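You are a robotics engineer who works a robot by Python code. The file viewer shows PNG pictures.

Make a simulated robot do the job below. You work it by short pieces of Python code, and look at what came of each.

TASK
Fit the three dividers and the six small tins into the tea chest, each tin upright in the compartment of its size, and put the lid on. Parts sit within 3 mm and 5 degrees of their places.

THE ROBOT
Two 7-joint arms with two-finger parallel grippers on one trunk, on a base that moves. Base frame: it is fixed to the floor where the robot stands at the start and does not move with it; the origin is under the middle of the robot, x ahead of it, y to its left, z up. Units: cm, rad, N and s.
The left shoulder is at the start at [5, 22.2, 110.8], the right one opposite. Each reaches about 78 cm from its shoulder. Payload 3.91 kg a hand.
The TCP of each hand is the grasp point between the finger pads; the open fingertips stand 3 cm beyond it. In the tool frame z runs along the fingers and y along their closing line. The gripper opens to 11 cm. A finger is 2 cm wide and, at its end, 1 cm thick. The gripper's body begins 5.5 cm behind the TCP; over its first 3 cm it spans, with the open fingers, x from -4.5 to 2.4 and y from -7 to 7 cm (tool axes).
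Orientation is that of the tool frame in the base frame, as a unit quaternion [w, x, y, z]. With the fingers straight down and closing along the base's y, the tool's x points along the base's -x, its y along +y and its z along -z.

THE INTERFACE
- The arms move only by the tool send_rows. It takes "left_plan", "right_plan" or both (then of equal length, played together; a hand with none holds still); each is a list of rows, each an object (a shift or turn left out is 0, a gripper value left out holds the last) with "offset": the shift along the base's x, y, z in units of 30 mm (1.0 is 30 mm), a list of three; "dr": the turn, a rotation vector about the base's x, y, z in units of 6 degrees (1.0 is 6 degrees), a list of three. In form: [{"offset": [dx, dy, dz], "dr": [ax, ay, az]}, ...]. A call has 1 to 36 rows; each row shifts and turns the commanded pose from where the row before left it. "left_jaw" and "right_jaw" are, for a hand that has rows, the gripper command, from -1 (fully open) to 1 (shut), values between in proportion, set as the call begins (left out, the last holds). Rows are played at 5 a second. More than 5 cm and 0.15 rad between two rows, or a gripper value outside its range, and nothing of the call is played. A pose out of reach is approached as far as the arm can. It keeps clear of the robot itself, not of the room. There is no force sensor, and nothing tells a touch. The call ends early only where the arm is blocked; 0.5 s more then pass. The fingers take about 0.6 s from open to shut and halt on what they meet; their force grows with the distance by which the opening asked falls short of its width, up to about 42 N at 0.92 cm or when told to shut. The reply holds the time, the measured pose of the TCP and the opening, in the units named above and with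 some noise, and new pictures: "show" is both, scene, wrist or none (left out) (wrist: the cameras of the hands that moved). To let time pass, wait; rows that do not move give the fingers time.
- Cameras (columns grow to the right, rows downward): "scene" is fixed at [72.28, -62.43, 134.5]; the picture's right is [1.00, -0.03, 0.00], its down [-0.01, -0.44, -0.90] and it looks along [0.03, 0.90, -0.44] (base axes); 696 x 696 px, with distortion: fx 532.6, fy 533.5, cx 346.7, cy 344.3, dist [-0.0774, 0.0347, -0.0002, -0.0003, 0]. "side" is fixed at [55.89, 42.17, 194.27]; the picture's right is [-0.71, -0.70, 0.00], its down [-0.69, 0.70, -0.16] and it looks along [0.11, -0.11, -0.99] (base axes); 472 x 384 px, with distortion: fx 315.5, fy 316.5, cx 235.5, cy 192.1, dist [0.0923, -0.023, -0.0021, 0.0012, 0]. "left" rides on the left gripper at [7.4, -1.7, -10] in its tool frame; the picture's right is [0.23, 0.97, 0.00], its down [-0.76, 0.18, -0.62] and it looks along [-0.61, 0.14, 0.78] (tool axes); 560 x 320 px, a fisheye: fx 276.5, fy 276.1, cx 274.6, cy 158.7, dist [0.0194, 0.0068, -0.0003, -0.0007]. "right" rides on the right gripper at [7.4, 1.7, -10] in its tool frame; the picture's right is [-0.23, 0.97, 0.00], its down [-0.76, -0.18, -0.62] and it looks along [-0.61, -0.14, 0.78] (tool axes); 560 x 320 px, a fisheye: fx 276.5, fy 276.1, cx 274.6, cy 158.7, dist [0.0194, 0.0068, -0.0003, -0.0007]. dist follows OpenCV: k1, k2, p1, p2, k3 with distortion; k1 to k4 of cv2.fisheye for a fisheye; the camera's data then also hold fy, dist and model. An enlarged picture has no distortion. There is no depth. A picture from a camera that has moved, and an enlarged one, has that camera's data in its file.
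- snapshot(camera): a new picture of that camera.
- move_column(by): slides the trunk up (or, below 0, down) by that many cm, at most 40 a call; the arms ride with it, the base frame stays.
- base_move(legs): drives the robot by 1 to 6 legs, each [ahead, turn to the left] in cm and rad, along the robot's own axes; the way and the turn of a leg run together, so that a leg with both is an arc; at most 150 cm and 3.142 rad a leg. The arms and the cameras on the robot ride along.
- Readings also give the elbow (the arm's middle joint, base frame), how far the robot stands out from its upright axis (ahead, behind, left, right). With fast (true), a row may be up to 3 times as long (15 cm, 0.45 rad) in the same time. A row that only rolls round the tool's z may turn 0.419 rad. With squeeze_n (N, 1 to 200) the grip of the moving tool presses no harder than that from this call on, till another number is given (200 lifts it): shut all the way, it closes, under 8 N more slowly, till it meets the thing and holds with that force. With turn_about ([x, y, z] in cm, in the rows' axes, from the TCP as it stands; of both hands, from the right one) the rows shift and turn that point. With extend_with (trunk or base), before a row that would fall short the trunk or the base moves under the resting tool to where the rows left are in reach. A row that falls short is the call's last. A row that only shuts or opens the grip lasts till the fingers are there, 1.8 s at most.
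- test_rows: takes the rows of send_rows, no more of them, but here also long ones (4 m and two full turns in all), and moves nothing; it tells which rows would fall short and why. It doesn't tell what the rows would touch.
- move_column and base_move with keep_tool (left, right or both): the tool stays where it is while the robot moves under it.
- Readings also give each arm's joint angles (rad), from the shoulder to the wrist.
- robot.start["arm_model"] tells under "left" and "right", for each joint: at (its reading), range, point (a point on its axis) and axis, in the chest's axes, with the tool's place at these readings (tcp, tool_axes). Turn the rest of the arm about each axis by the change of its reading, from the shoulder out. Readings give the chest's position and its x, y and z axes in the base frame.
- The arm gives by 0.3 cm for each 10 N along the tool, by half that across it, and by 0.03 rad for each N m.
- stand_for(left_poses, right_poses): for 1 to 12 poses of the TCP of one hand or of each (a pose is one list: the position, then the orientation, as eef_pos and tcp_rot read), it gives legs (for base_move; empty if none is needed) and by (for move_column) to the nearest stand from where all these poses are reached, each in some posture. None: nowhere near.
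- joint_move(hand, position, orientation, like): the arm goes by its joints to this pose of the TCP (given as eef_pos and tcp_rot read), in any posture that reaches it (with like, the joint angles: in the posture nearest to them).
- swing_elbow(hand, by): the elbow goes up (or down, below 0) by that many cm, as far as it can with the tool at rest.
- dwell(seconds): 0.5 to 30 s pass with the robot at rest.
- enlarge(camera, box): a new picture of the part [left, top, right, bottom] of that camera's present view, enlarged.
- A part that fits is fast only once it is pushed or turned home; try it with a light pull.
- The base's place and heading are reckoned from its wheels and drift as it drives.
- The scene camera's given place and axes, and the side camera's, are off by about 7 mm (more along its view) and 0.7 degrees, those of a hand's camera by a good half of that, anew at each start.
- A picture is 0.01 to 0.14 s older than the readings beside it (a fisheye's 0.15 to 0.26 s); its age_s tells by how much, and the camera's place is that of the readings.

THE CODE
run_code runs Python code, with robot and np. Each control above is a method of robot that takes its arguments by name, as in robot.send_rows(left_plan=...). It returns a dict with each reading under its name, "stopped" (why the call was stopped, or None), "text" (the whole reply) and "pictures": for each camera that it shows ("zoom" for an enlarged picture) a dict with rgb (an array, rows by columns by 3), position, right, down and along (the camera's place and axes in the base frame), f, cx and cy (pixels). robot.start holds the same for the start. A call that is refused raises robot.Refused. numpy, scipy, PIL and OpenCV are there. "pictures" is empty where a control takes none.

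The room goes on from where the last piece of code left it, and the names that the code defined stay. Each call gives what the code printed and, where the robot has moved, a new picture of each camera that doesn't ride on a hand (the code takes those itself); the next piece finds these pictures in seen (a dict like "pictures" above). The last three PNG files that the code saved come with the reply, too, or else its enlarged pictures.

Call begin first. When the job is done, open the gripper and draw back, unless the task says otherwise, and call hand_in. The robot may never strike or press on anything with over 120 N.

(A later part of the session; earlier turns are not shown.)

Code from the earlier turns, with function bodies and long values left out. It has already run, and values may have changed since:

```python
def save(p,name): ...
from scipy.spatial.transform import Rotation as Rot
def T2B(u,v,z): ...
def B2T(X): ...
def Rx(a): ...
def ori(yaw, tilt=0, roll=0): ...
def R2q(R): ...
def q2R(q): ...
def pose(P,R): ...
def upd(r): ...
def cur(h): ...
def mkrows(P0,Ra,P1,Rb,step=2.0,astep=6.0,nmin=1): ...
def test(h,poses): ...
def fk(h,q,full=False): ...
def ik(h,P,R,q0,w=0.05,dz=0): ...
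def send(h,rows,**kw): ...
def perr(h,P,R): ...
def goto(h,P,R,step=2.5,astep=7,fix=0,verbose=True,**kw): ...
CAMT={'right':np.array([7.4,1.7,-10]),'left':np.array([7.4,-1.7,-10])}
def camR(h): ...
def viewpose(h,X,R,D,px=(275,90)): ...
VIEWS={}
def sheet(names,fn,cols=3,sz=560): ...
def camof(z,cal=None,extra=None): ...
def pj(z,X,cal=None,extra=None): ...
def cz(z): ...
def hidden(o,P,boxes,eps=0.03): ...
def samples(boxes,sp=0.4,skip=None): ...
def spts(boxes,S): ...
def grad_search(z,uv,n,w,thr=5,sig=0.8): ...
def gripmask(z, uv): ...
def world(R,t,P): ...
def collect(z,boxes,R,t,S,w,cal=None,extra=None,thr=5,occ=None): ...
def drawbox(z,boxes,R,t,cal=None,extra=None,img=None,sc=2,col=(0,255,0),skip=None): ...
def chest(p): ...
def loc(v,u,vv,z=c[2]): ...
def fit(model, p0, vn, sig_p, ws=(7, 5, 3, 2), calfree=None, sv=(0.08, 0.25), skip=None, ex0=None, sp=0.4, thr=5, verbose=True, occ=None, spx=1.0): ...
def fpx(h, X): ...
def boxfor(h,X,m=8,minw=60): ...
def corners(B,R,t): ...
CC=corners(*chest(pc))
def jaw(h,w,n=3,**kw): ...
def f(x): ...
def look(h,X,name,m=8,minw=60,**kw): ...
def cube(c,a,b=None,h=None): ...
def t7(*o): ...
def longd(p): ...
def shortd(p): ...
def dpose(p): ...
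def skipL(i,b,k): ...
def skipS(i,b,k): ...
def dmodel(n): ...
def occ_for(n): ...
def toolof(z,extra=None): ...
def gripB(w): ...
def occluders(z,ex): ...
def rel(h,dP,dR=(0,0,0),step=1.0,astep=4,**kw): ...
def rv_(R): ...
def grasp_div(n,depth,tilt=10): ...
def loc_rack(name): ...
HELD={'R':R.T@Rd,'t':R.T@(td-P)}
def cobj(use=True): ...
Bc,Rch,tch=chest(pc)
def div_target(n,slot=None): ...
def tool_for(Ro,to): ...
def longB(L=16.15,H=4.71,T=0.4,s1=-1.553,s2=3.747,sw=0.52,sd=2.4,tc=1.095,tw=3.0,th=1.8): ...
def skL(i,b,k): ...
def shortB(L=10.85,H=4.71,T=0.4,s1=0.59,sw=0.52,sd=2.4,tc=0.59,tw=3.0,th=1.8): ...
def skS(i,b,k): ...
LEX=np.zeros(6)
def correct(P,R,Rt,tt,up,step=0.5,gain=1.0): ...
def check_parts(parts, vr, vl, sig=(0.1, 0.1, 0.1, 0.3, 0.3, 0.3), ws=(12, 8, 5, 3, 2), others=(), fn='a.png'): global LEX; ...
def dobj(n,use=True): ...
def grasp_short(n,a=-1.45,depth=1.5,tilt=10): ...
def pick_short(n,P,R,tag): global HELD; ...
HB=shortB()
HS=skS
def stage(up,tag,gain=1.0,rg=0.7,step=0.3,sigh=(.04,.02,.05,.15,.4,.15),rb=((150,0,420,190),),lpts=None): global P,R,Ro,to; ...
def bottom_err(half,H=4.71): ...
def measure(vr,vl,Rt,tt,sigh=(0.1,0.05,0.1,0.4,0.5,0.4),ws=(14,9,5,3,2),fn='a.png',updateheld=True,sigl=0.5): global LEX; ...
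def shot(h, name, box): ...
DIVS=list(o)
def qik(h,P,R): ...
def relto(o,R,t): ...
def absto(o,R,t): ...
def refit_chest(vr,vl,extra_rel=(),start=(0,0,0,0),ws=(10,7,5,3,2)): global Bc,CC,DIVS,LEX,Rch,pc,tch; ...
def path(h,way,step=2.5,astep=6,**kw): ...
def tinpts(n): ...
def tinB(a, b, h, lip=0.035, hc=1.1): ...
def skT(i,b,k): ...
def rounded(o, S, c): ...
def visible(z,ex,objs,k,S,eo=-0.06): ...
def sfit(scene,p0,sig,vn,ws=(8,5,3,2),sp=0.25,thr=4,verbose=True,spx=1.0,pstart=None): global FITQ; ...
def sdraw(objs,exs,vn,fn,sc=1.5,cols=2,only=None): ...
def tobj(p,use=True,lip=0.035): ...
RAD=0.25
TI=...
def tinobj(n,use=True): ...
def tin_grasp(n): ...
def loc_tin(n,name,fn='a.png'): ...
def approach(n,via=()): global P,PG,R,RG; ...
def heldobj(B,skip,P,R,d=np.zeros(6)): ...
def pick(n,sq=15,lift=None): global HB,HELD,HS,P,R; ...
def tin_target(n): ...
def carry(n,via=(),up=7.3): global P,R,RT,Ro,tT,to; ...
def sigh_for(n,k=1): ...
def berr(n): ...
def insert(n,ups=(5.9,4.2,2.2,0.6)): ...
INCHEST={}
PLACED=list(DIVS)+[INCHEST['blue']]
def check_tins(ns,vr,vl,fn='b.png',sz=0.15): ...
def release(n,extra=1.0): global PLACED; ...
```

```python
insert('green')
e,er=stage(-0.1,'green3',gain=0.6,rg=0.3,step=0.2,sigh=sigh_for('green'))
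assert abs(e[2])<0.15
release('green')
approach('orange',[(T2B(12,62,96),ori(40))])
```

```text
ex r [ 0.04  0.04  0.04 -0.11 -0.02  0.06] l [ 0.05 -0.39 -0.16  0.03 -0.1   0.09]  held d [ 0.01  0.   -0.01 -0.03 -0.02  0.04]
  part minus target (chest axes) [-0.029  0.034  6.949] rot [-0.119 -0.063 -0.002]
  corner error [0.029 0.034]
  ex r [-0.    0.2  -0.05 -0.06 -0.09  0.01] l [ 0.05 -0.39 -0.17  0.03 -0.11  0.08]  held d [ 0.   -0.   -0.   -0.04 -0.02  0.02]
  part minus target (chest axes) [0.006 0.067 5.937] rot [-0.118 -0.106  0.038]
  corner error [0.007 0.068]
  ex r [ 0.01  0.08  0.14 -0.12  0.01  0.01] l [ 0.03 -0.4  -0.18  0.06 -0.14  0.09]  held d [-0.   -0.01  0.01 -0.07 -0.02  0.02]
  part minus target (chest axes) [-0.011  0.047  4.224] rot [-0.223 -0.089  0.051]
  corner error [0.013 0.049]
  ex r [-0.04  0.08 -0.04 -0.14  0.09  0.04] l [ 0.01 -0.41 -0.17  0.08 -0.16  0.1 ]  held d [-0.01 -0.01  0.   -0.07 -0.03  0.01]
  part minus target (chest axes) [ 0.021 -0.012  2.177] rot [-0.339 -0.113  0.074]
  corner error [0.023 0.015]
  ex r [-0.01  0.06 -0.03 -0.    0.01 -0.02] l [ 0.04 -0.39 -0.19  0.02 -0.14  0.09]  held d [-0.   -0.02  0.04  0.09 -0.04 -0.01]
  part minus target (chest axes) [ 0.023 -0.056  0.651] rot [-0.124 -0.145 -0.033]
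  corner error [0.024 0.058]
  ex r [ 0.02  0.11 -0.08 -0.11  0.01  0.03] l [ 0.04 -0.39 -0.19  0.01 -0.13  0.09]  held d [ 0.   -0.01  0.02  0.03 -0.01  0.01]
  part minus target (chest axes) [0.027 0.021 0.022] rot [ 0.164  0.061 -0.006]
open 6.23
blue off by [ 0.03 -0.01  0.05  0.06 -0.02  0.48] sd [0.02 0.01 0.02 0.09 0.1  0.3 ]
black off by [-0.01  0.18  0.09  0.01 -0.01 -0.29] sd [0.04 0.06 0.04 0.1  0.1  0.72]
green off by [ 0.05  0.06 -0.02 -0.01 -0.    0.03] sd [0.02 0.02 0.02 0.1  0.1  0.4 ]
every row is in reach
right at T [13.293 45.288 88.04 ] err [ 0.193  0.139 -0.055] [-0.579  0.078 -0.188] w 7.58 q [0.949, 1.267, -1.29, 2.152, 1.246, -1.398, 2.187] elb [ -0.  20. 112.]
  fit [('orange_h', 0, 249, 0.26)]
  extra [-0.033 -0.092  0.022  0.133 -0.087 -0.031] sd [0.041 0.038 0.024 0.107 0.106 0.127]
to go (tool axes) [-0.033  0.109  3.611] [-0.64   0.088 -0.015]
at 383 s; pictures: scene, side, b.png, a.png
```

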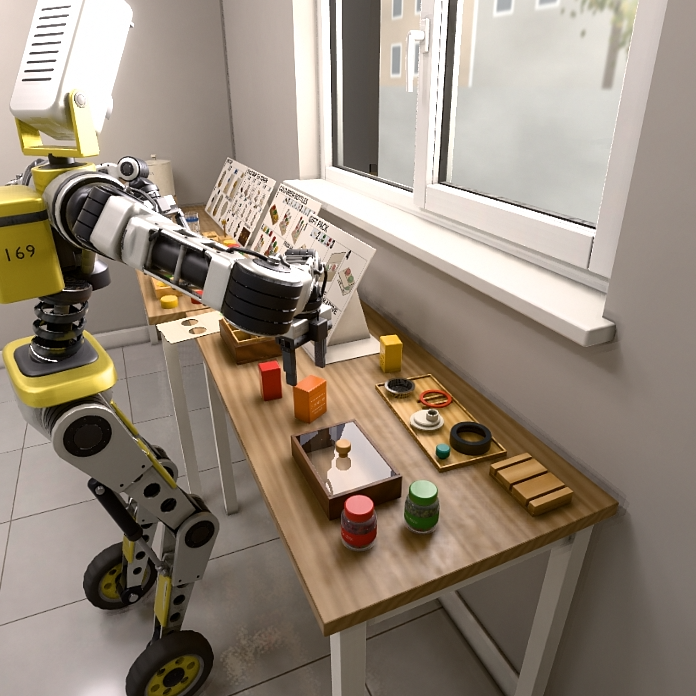

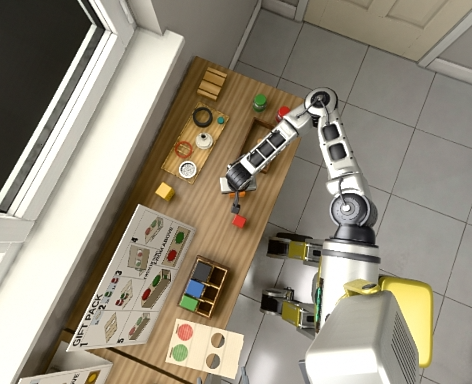

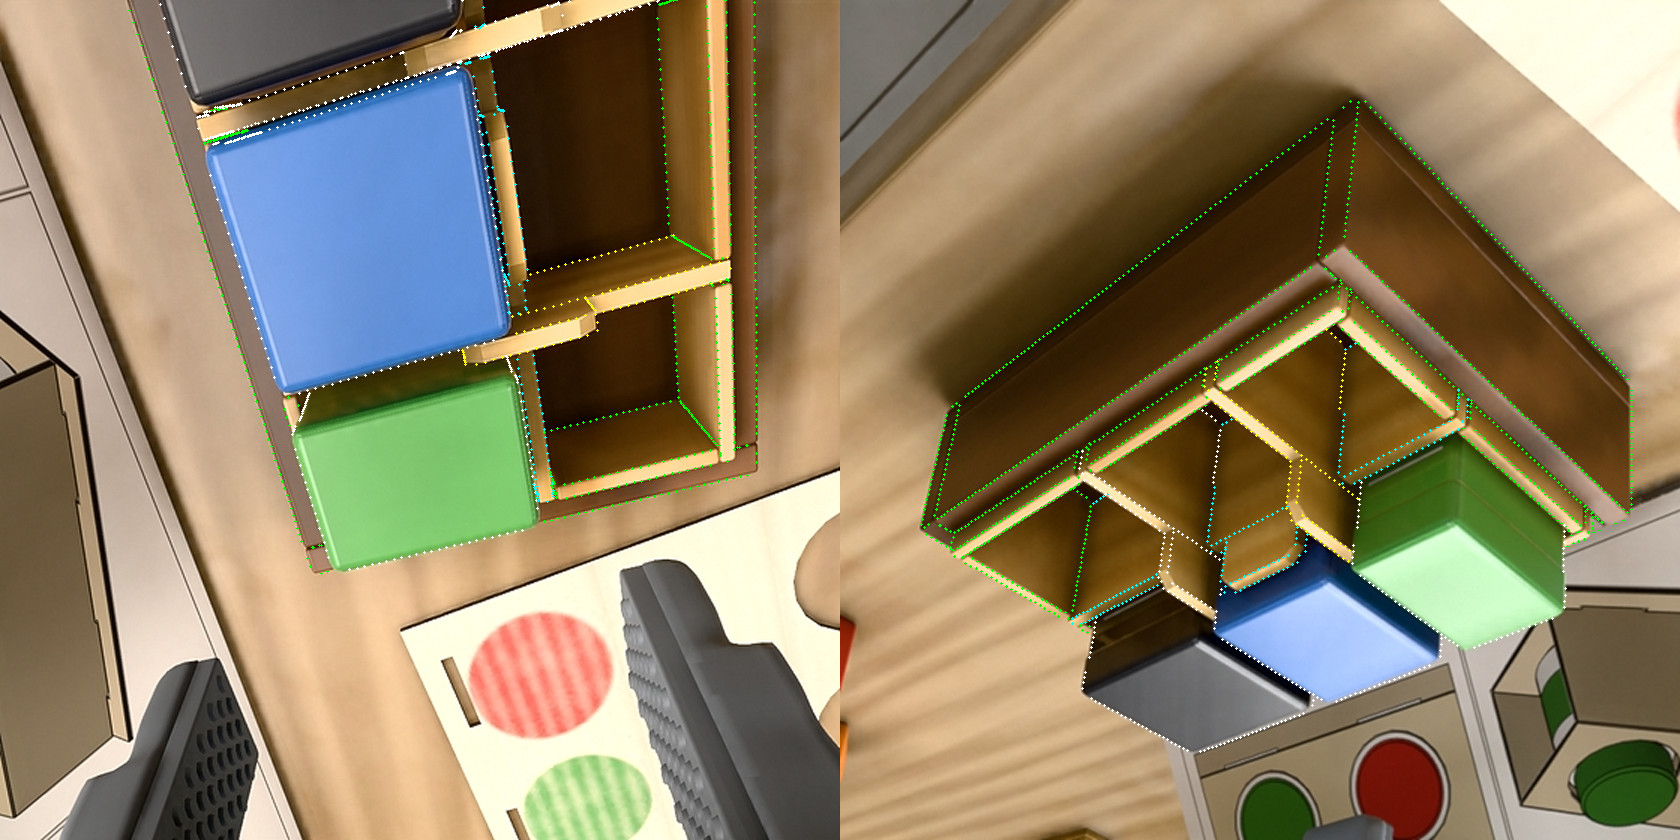

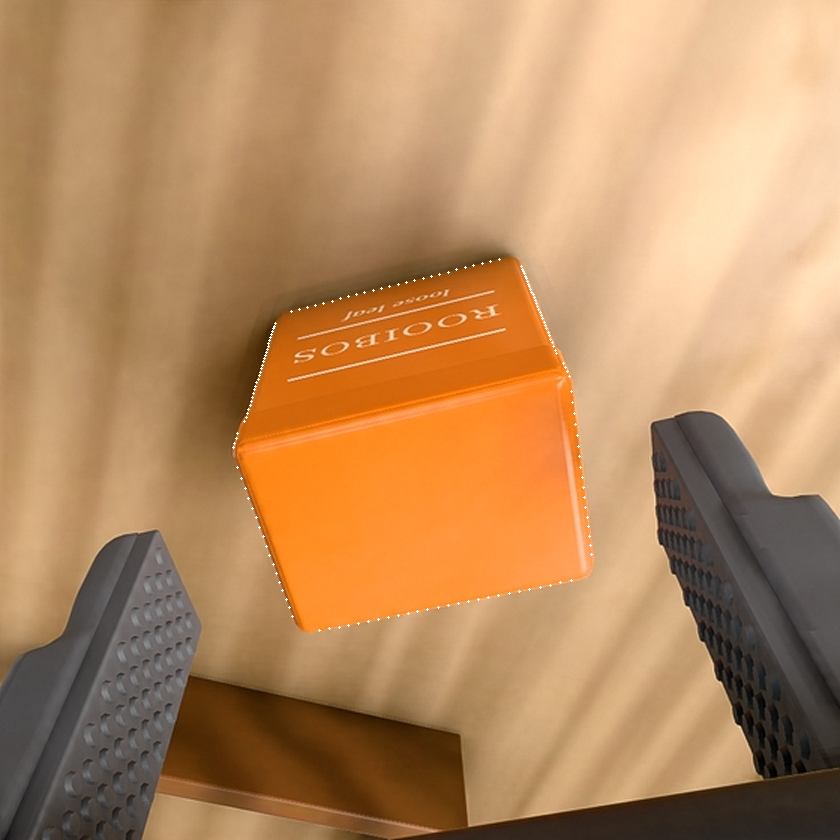

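```python
pick('orange')
carry('orange',[(T2B(11,60,98),ori(0))])
```

```text
fit [('orange_g', 0, 249, 0.26)]
  extra [-0.059  0.049  0.099  0.185 -0.096 -0.043] sd [0.034 0.031 0.018 0.104 0.106 0.122]
to go (tool axes) [0.013 0.001 0.045] [-0.214  0.138 -0.014]
width 5.73 of 5.7
lifted, width 5.73 [-0.59   0.     8.365]
every row is in reach
right at T [ 7.638 75.55  93.73 ] err [ 0.131  0.009 -0.004] [-0.276 -0.385 -0.487] w 5.73 q [1.302, 0.239, -1.473, 1.822, 1.33, -1.66, 1.785] elb [ 13.  47. 111.]
  ex r [ 0.06  0.15  0.01 -0.1   0.   -0.09] l [-0.05 -0.45 -0.02  0.18 -0.07  0.2 ]  held d [-0.01 -0.    0.01  0.   -0.07 -0.01]
  part minus target (chest axes) [-0.099  0.088  8.264] rot [0.129 0.11  0.12 ]
at 396 s; pictures: scene, side, a.png
```

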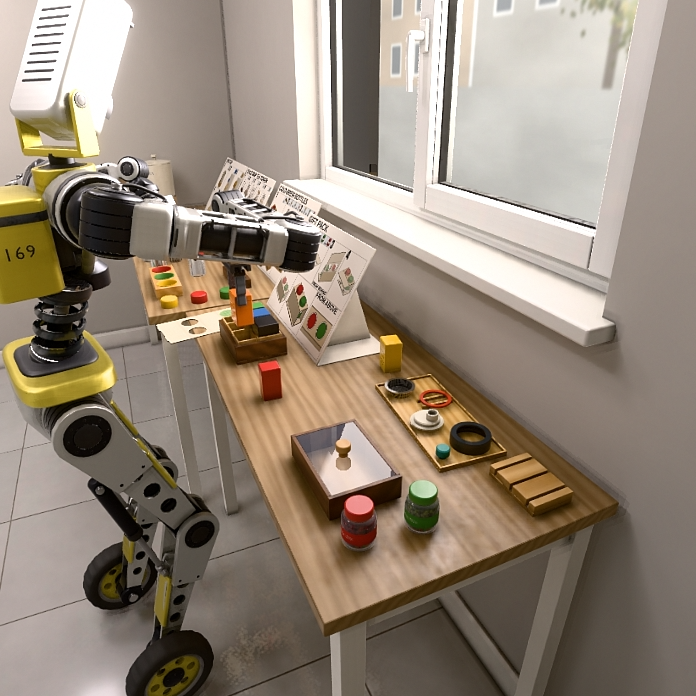

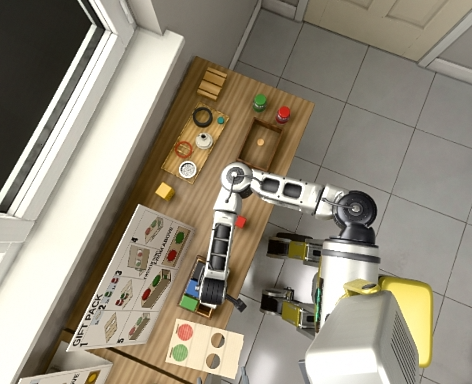

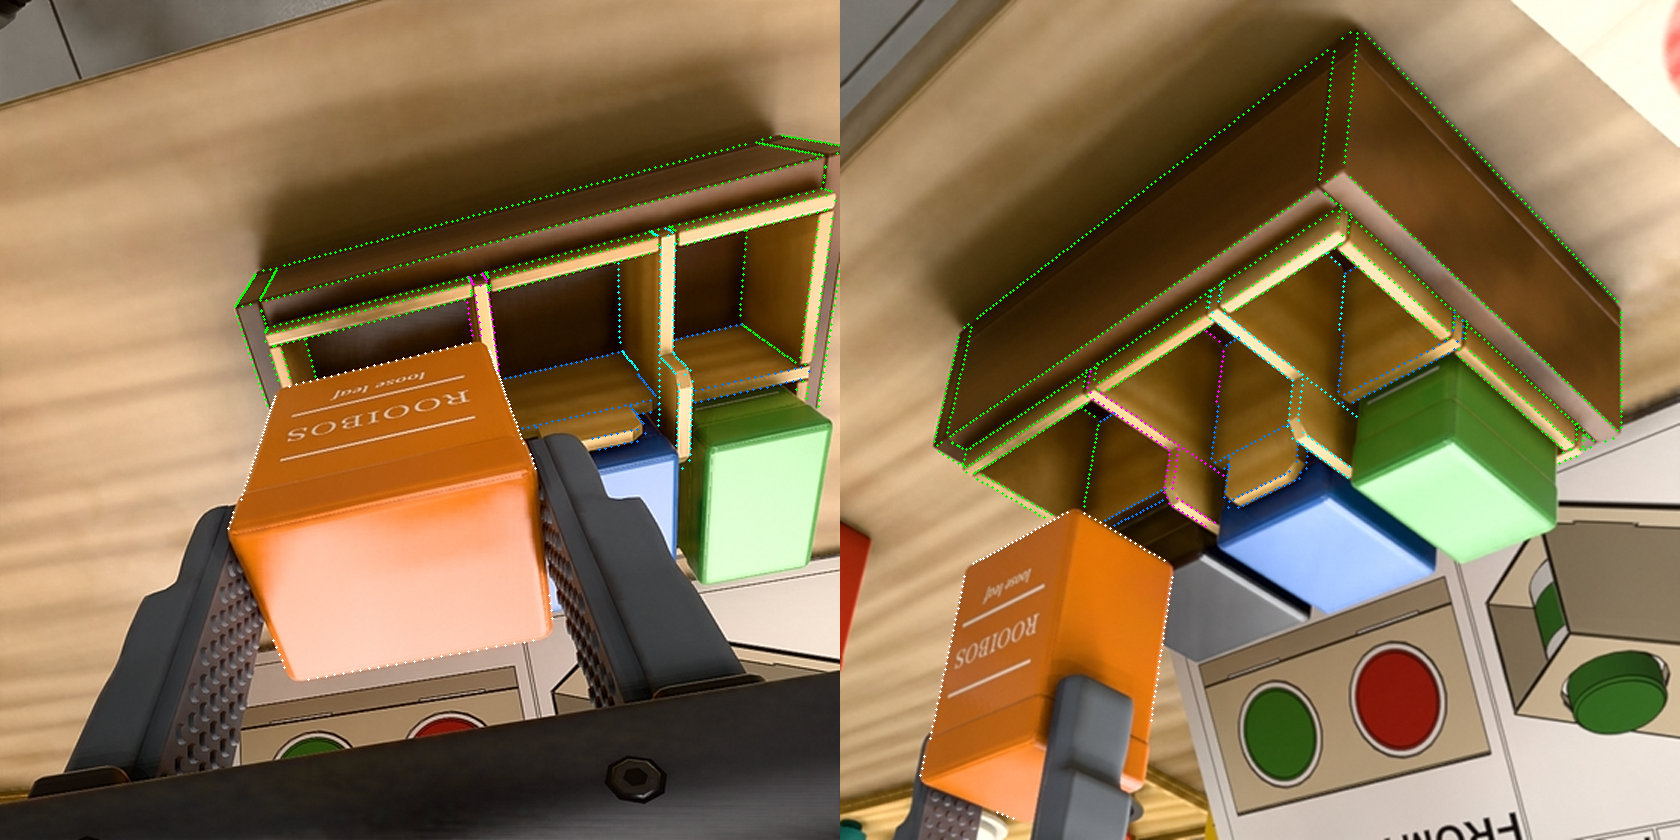

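```python
insert('orange')
e,er=stage(-0.1,'orange3',gain=0.6,rg=0.3,step=0.2,sigh=sigh_for('orange'))
assert abs(e[2])<0.15
release('orange')
approach('red')
```

```text
ex r [ 0.09  0.17 -0.02 -0.22 -0.01  0.04] l [-0.02 -0.39 -0.14  0.03 -0.14  0.13]  held d [-0.   -0.   -0.   -0.02  0.03 -0.  ]
  part minus target (chest axes) [-0.029 -0.011  6.927] rot [-0.001  0.185  0.194]
  corner error [0.039 0.018]
  ex r [ 0.03  0.12 -0.05 -0.23 -0.04  0.03] l [-0.01 -0.37 -0.23 -0.05 -0.22  0.11]  held d [-0.   -0.    0.01 -0.    0.08 -0.03]
  part minus target (chest axes) [0.02  0.007 5.954] rot [-0.002  0.291  0.155]
  corner error [0.027 0.012]
  ex r [ 0.04  0.01  0.07 -0.15  0.6   0.23] l [ 0.   -0.35 -0.24 -0.09 -0.2   0.12]  held d [-0.01 -0.    0.01 -0.    0.03 -0.02]
  part minus target (chest axes) [ 0.012 -0.03   4.235] rot [ 0.21   0.899 -0.077]
  corner error [0.016 0.033]
  ex r [ 0.15  0.09  0.07 -0.23  0.64  0.43] l [-0.03 -0.34 -0.3  -0.15 -0.29  0.13]  held d [-0.    0.    0.01 -0.02 -0.01 -0.01]
  part minus target (chest axes) [ 0.009 -0.063  2.188] rot [0.008 0.388 0.053]
  corner error [0.011 0.064]
  ex r [ 0.43 -0.02  0.01 -0.06  1.64  0.13] l [-0.05 -0.31 -0.32 -0.2  -0.33  0.12]  held d [-0.    0.    0.   -0.01 -0.03  0.02]
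  part minus target (chest axes) [-0.228  0.07   0.486] rot [ 0.497  1.293 -0.208]
  corner error [0.239 0.077]
  ex r [ 0.43  0.19  0.1  -0.03  1.66  0.15] l [-0.03 -0.33 -0.29 -0.17 -0.27  0.11]  held d [-0.   -0.    0.   -0.   -0.01  0.01]
  part minus target (chest axes) [-0.068  0.034 -0.11 ] rot [ 0.374  0.959 -0.142]
open 6.65
blue off by [ 0.08  0.01  0.05  0.    0.   -0.91] sd [0.03 0.02 0.02 0.1  0.1  0.53]
black off by [-0.07  0.05  0.01 -0.   -0.    0.31] sd [0.03 0.02 0.03 0.1  0.1  0.36]
green off by [ 0.09 -0.01 -0.11  0.   -0.   -0.05] sd [0.02 0.02 0.02 0.1  0.1  0.45]
orange off by [ 0.09 -0.04  0.02  0.    0.01 -0.06] sd [0.02 0.02 0.03 0.1  0.1  0.35]
every row is in reach
right at T [ 8.133 54.966 88.04 ] err [-0.089 -0.148 -0.055] [ 0.056  0.358 -0.352] w 5.29 q [1.1, 0.97, -1.504, 2.269, 1.155, -1.497, 1.609] elb [  6.  26. 110.]
  fit [('red_h', 0, 211, 0.25)]
  extra [ 0.099 -0.038  0.019 -0.091  0.026 -0.099] sd [0.052 0.036 0.038 0.099 0.127 0.133]
to go (tool axes) [0.114 0.037 3.637] [ 0.073  0.332 -0.155]
at 417 s; pictures: scene, side, b.png, a.png
```

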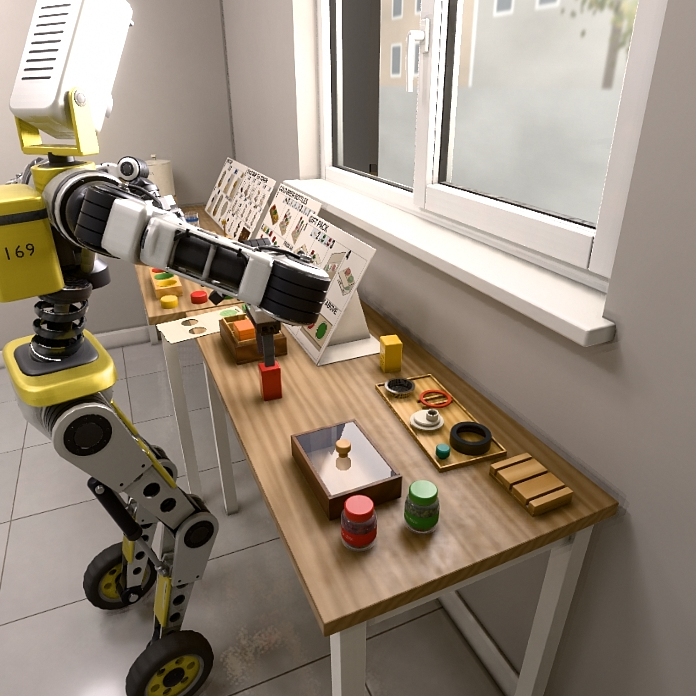

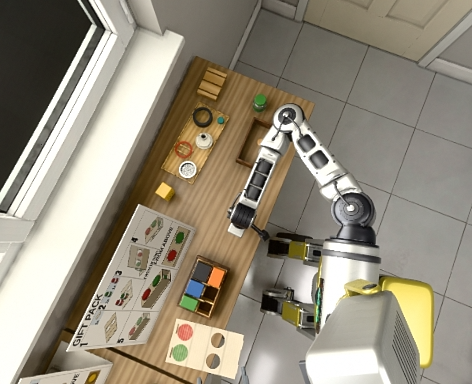

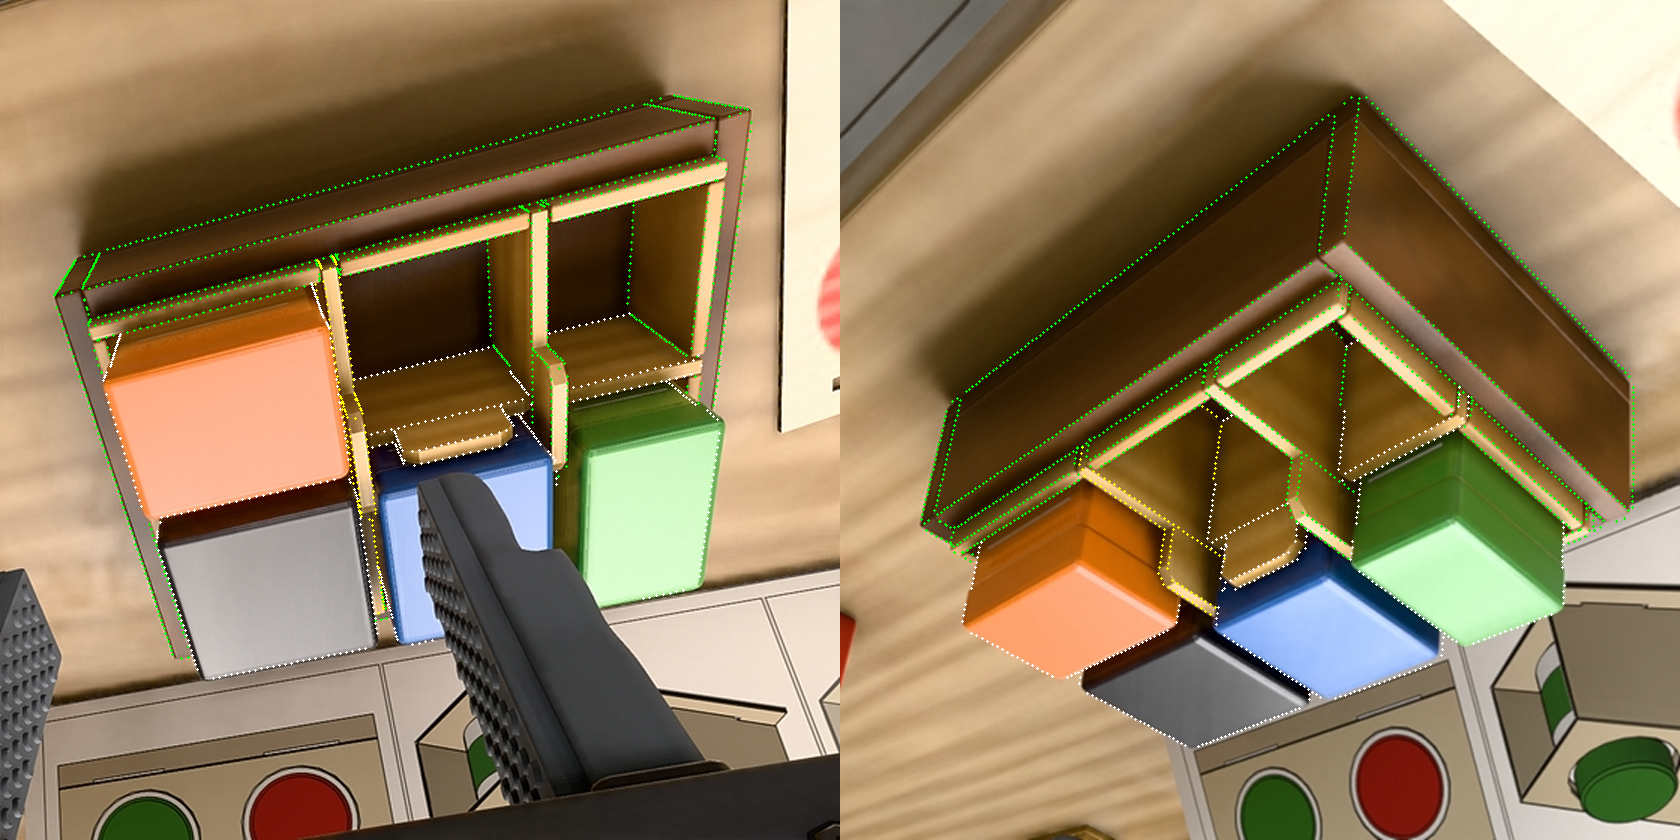

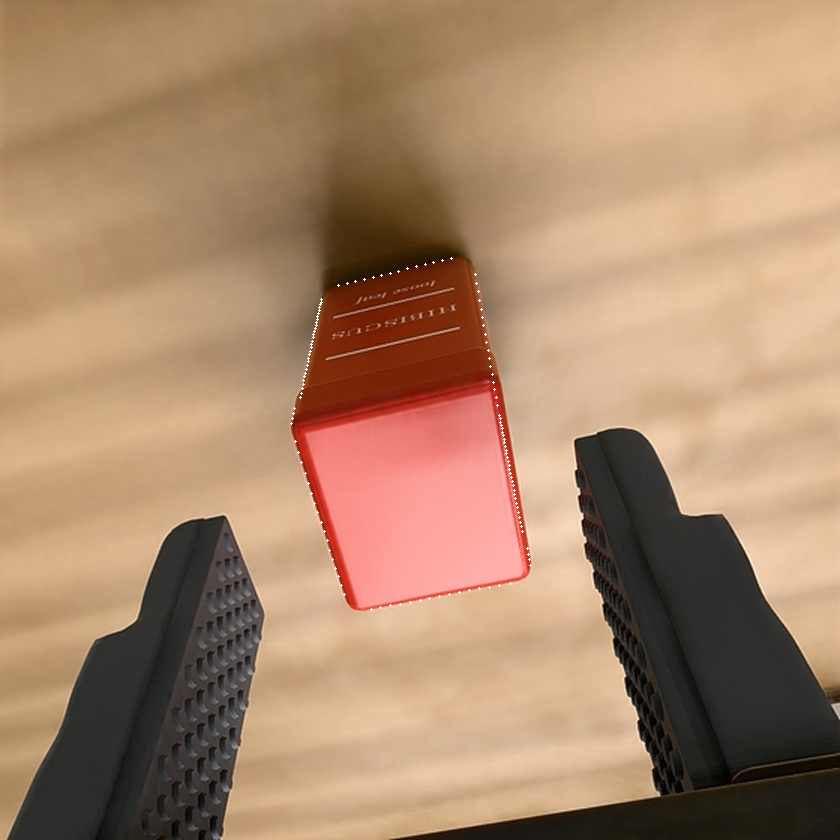

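```python
LEX=np.array([-0.03,-0.45,0.0,0.18,-0.04,0.2]);LEX0=LEX.copy()
def measure(vr,vl,Rt,tt,sigh=(0.1,0.05,0.1,0.4,0.5,0.4),ws=(8,5,3,2),fn='a.png',updateheld=True,sigl=0.1):
    def sc(p):
        P,R=toolof(VIEWS[vr[0]],p[:6])
        ex={v:p[:6] for v in vr};ex.update({v:p[6:12] for v in vl})
        return [cobj(),heldobj(HB,HS,P,R,p[12:18])]+PLACED,ex
    p,sd=sfit(sc,np.r_[0.03,0.05,0,0,0,0,LEX,np.zeros(6)],[.08]*3+[.08]*3+[sigl]*6+list(sigh),vr+vl,ws=ws,verbose=False)
    objs,ex=sc(p);sdraw(objs,ex,vr+vl,fn)
    print('  ex r',p[:6].round(2),'l',p[6:12].round(2),' held d',p[12:].round(2),'mad',[q[3] for q in FITQ if q[1]<2])
    P,R=toolof(VIEWS[vr[0]],p[:6]);Ro,to=objs[1][1:3]
    if updateheld: HELD['R']=R.T@Ro;HELD['t']=R.T@(to-P)
    print('  part minus target (chest axes)',(to-tt)@Rch,'rot',rv_(Ro@Rt.T)@Rch)
    return P,R,Ro,to
pick('red')
carry('red',[(T2B(8,72,98),ori(22))])
```

```text
fit [('red_g', 0, 200, 0.29)]
  extra [ 0.129 -0.02   0.086 -0.077  0.012 -0.098] sd [0.044 0.031 0.028 0.098 0.129 0.131]
to go (tool axes) [ 0.075  0.019 -0.075] [ 0.186 -0.262 -0.045]
width 3.52 of 3.5
lifted, width 3.52 [-0.57   0.     8.242]
every row is in reach
right at T [ 7.503 86.109 93.68 ] err [ 0.078  0.031 -0.074] [-0.028 -0.165  0.434] w 3.52 q [1.34, -0.115, -1.494, 1.374, 1.333, -1.621, 1.714] elb [ 10.  57. 112.]
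  ex r [ 0.12  0.05 -0.08 -0.03 -0.03  0.05] l [ 0.   -0.46 -0.06  0.13 -0.04  0.2 ]  held d [-0.01 -0.   -0.07  0.03 -0.17  0.07] mad [0.41, 0.45, 0.38, 0.31]
  part minus target (chest axes) [-0.059  0.03   8.166] rot [ 0.156  0.005 -0.355]
at 430 s; pictures: scene, side, a.png
```

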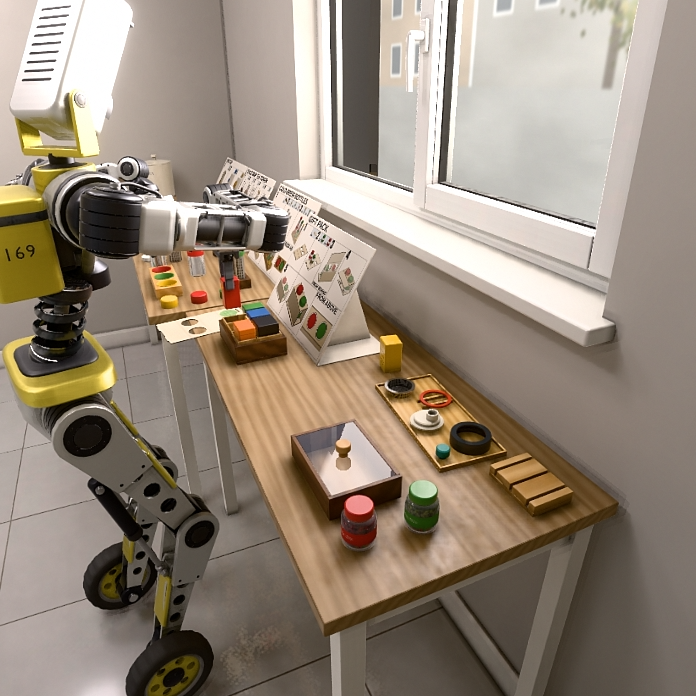

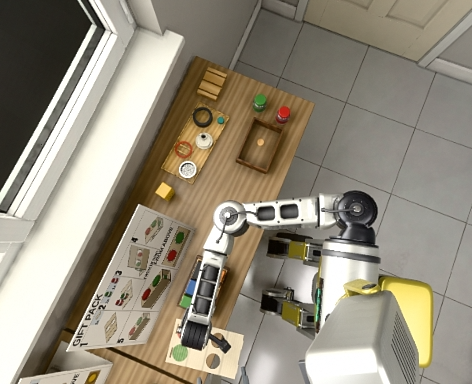

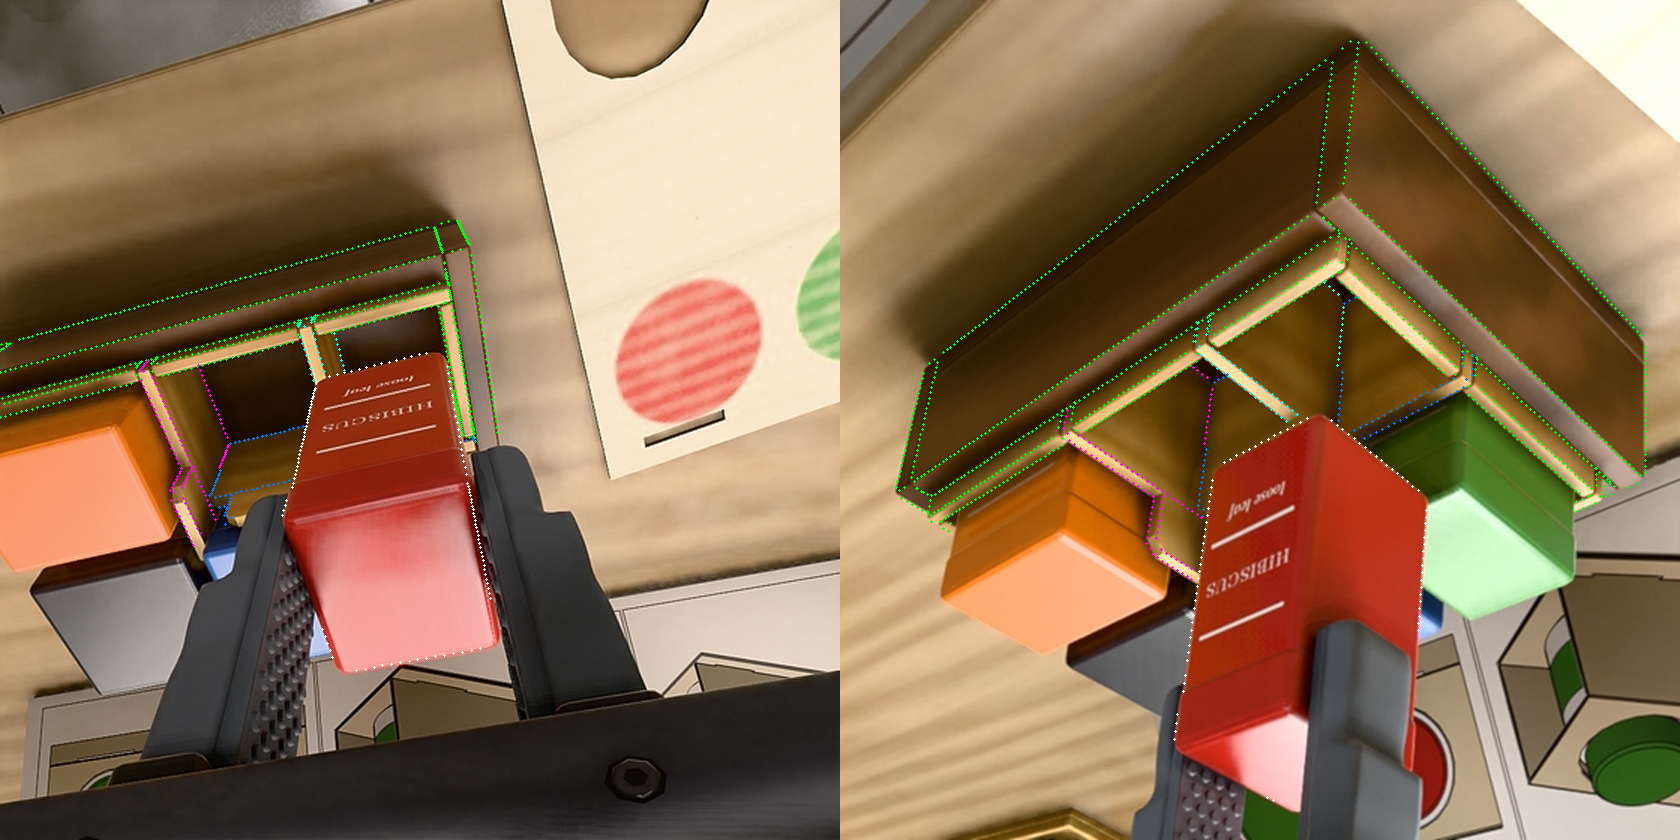

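```python
insert('red')
e,er=stage(-0.1,'red3',gain=0.6,rg=0.3,step=0.2,sigh=sigh_for('red'))
assert abs(e[2])<0.15
release('red')
for yw in (11.2,):
    PG,RG=tin_grasp('yellow');print(B2T(PG),qik('right',PG,RG),qik('right',PG+[0,0,10],RG),'cam',B2T(PG+RG@CAMT['right']))
```

```text
ex r [ 0.13 -0.01 -0.03 -0.01 -0.04  0.02] l [ 0.01 -0.46 -0.08  0.13 -0.04  0.18]  held d [-0.    0.01  0.01  0.03 -0.09  0.05] mad [0.41, 0.41, 0.4, 0.26]
  part minus target (chest axes) [ 0.02  -0.068  6.902] rot [ 0.201 -0.102  0.283]
  corner error [0.029 0.078]
  ex r [ 0.03  0.03 -0.06 -0.01 -0.    0.02] l [ 0.01 -0.46 -0.07  0.13 -0.04  0.19]  held d [ 0.    0.    0.    0.04 -0.04  0.05] mad [0.39, 0.38, 0.39, 0.27]
  part minus target (chest axes) [0.084 0.019 6.881] rot [ 0.215 -0.195  0.249]
  corner error [0.092 0.028]
  ex r [ 0.03  0.07 -0.06  0.01  0.    0.02] l [ 0.   -0.46 -0.06  0.13 -0.04  0.19]  held d [ 0.    0.   -0.    0.03 -0.03  0.04] mad [0.37, 0.39, 0.39, 0.29]
  part minus target (chest axes) [0.07  0.022 6.864] rot [ 0.259 -0.137 -0.178]
  corner error [0.075 0.028]
  ex r [-0.03  0.03  0.03 -0.   -0.    0.02] l [ 0.03 -0.45 -0.07  0.12 -0.02  0.17]  held d [-0.01  0.    0.03  0.04  0.1   0.04] mad [0.49, 0.34, 0.39, 0.31]
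  part minus target (chest axes) [-0.029  0.008  5.889] rot [-0.137  0.206 -0.177]
  corner error [0.035 0.014]
  ex r [ 0.08 -0.04  0.04 -0.01 -0.02 -0.02] l [ 0.02 -0.46 -0.08  0.11 -0.04  0.18]  held d [-0.    0.01  0.04  0.01 -0.03  0.02] mad [0.42, 0.17, 0.39, 0.47]
  part minus target (chest axes) [-0.043  0.041  4.305] rot [-0.162  0.101 -0.144]
  corner error [0.048 0.046]
  ex r [ 0.01 -0.06 -0.04 -0.03  0.04 -0.03] l [-0.01 -0.46 -0.06  0.14 -0.05  0.2 ]  held d [-0.    0.01  0.01  0.03 -0.03  0.  ] mad [0.54, 0.12, 0.44, 0.18]
  part minus target (chest axes) [-0.101 -0.025  2.252] rot [-0.17   0.231 -0.151]
  corner error [0.105 0.03 ]
  ex r [ 0.06  0.07  0.   -0.01  0.03 -0.01] l [-0.04 -0.47 -0.02  0.17 -0.05  0.21]  held d [ 0.01  0.01 -0.01  0.01  0.04  0.  ] mad [0.45, 0.17, 0.43, 0.34]
  part minus target (chest axes) [0.056 0.029 0.538] rot [0.144 0.093 0.084]
  corner error [0.059 0.032]
  ex r [-0.02  0.08 -0.15  0.03  0.05 -0.03] l [-0.03 -0.47 -0.02  0.16 -0.04  0.21]  held d [-0.   -0.    0.    0.03 -0.02  0.  ] mad [0.63, 0.05, 0.46, 0.34]
  part minus target (chest axes) [-0.002 -0.022  0.054] rot [ 0.155 -0.192  0.113]
open 4.52
blue off by [ 0.    0.02  0.03  0.   -0.   -0.16] sd [0.06 0.05 0.05 0.1  0.1  0.83]
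black off by [ 0.12  0.01 -0.05  0.01  0.   -0.1 ] sd [0.06 0.06 0.05 0.1  0.1  0.57]
green off by [ 0.17 -0.09 -0.2   0.01 -0.    0.58] sd [0.04 0.02 0.03 0.1  0.1  0.48]
orange off by [ 0.11 -0.07 -0.02 -0.01  0.01 -0.25] sd [0.03 0.04 0.04 0.1  0.1  0.37]
red off by [-0.01 -0.01 -0.    0.05 -0.    1.23] sd [0.02 0.02 0.03 0.1  0.1  0.46]
[37.469 55.355 85.785] (array([ 1.28,  0.42, -1.43,  0.74,  1.38, -1.39,  0.76]), 0.0) (array([ 1.43,  0.49, -1.39,  0.89,  1.4 , -1.58,  0.83]), 0.0) cam [30.519 58.411 95.785]
at 447 s; pictures: scene, side, a.png, b.png
```

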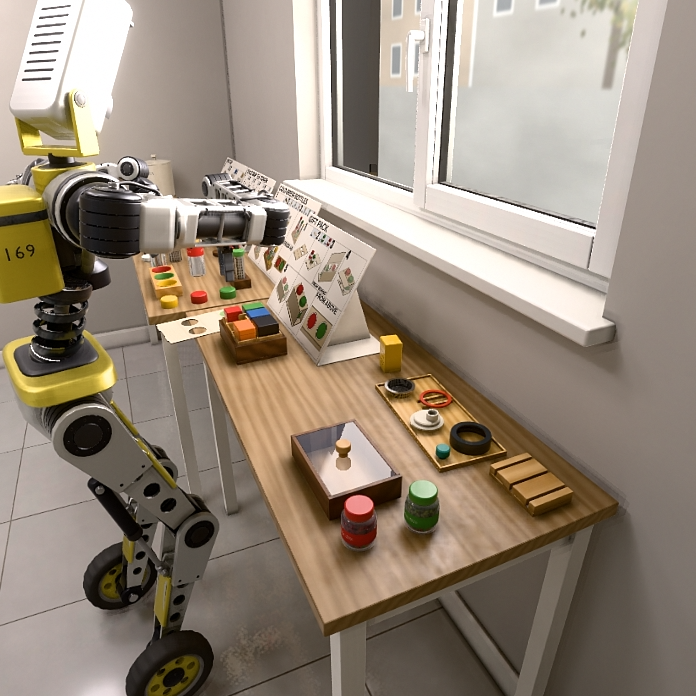

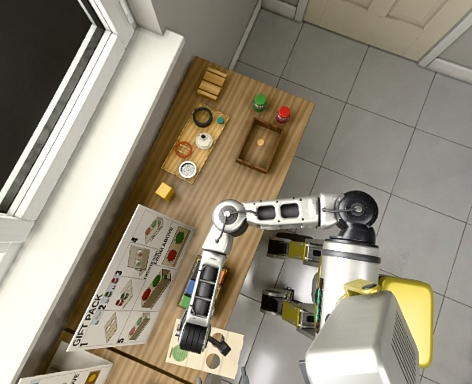

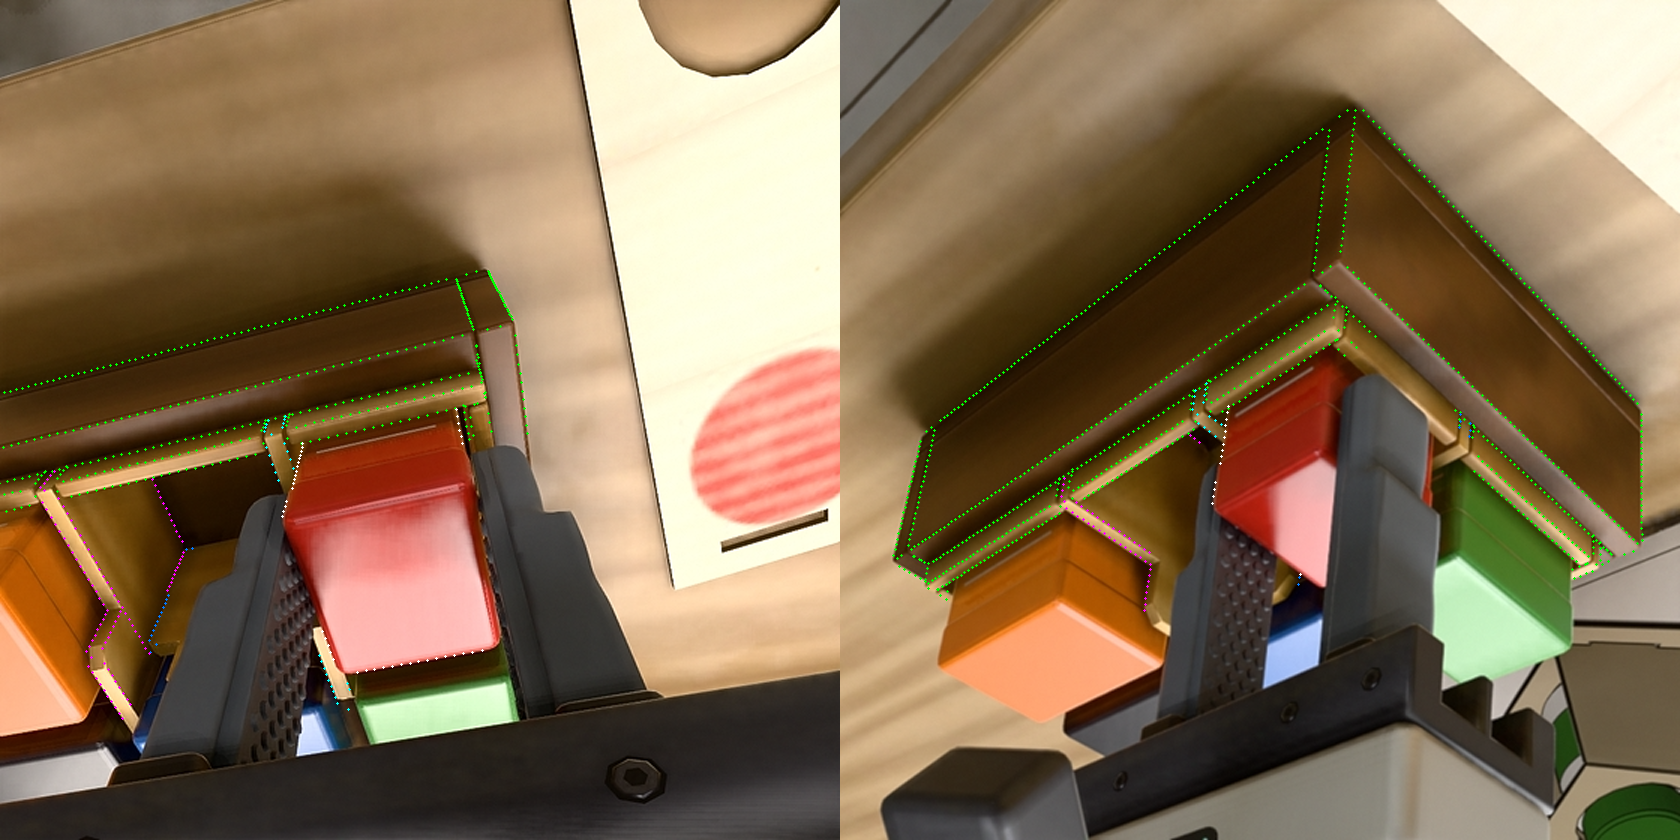

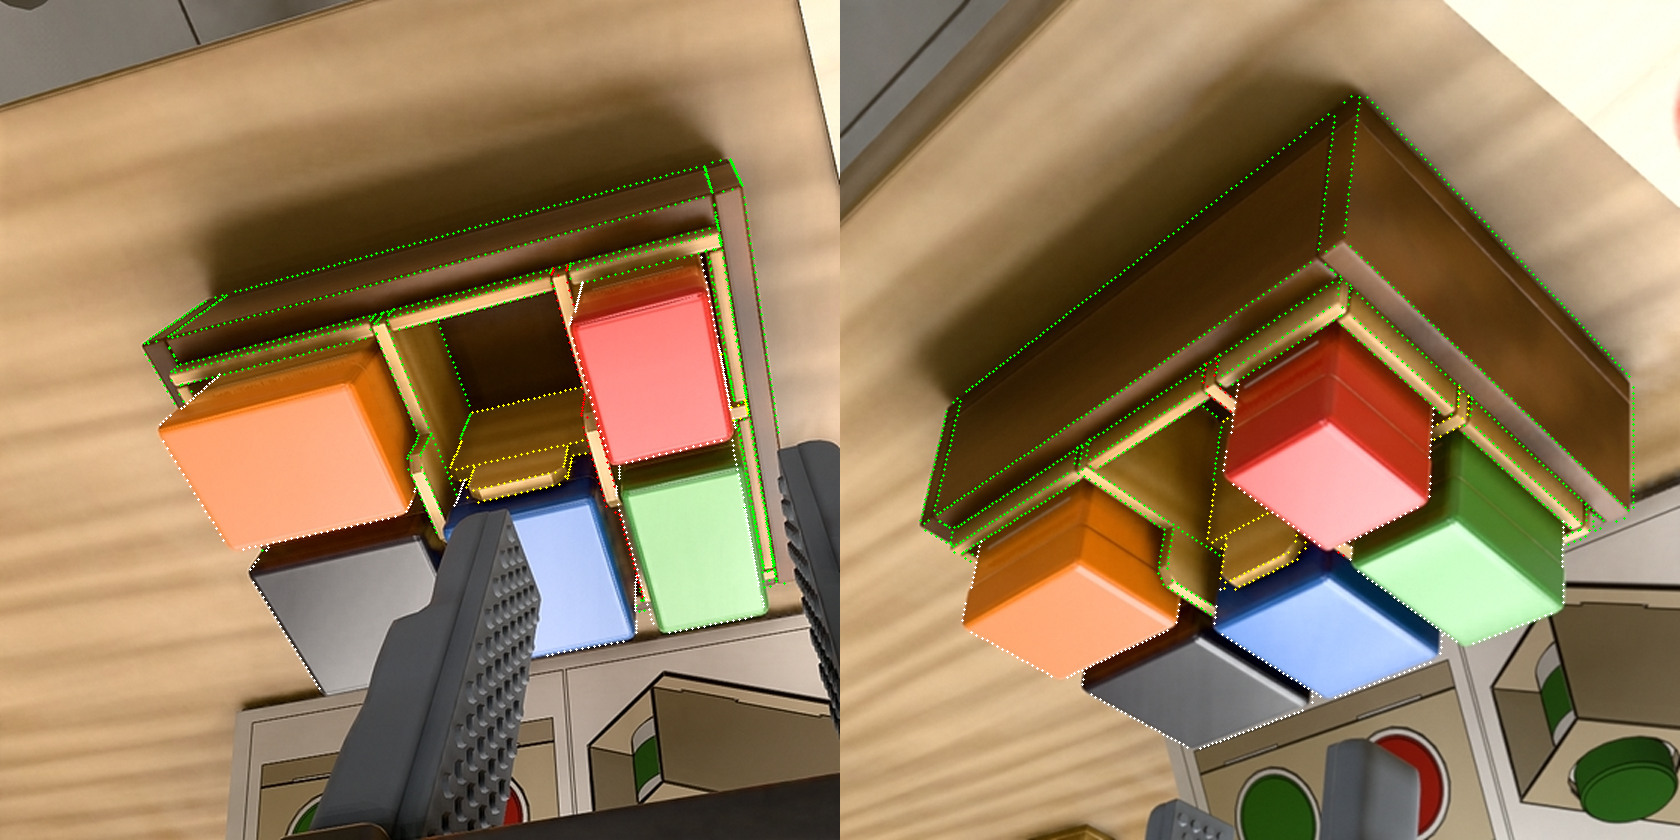

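```python
TI['yellow']['ov']=0.62
jaw('right',6.4,n=2)
approach('yellow',[(T2B(11,60,97),ori(20)),(T2B(18,51,97),ori(12)),(T2B(32,52,96),ori(11.2))])
shot('side','s5',[125,160,215,250]);save(VIEWS['s5'],'b.png')
```

```text
every row is in reach
right at T [37.396 55.373 87.96 ] err [0.075 0.01  0.025] [0.103 0.125 0.178] w 6.44 q [1.3, 0.442, -1.391, 0.787, 1.351, -1.443, 0.787] elb [ 13.  41. 111.]
  fit [('yellow_h', 0, 231, 0.14)]
  extra [ 0.039 -0.009  0.097  0.061  0.049 -0.017] sd [0.04  0.034 0.024 0.095 0.11  0.128]
to go (tool axes) [0.094 0.113 2.059] [0.167 0.109 0.259]
at 457 s; pictures: scene, side, a.png, b.png
```

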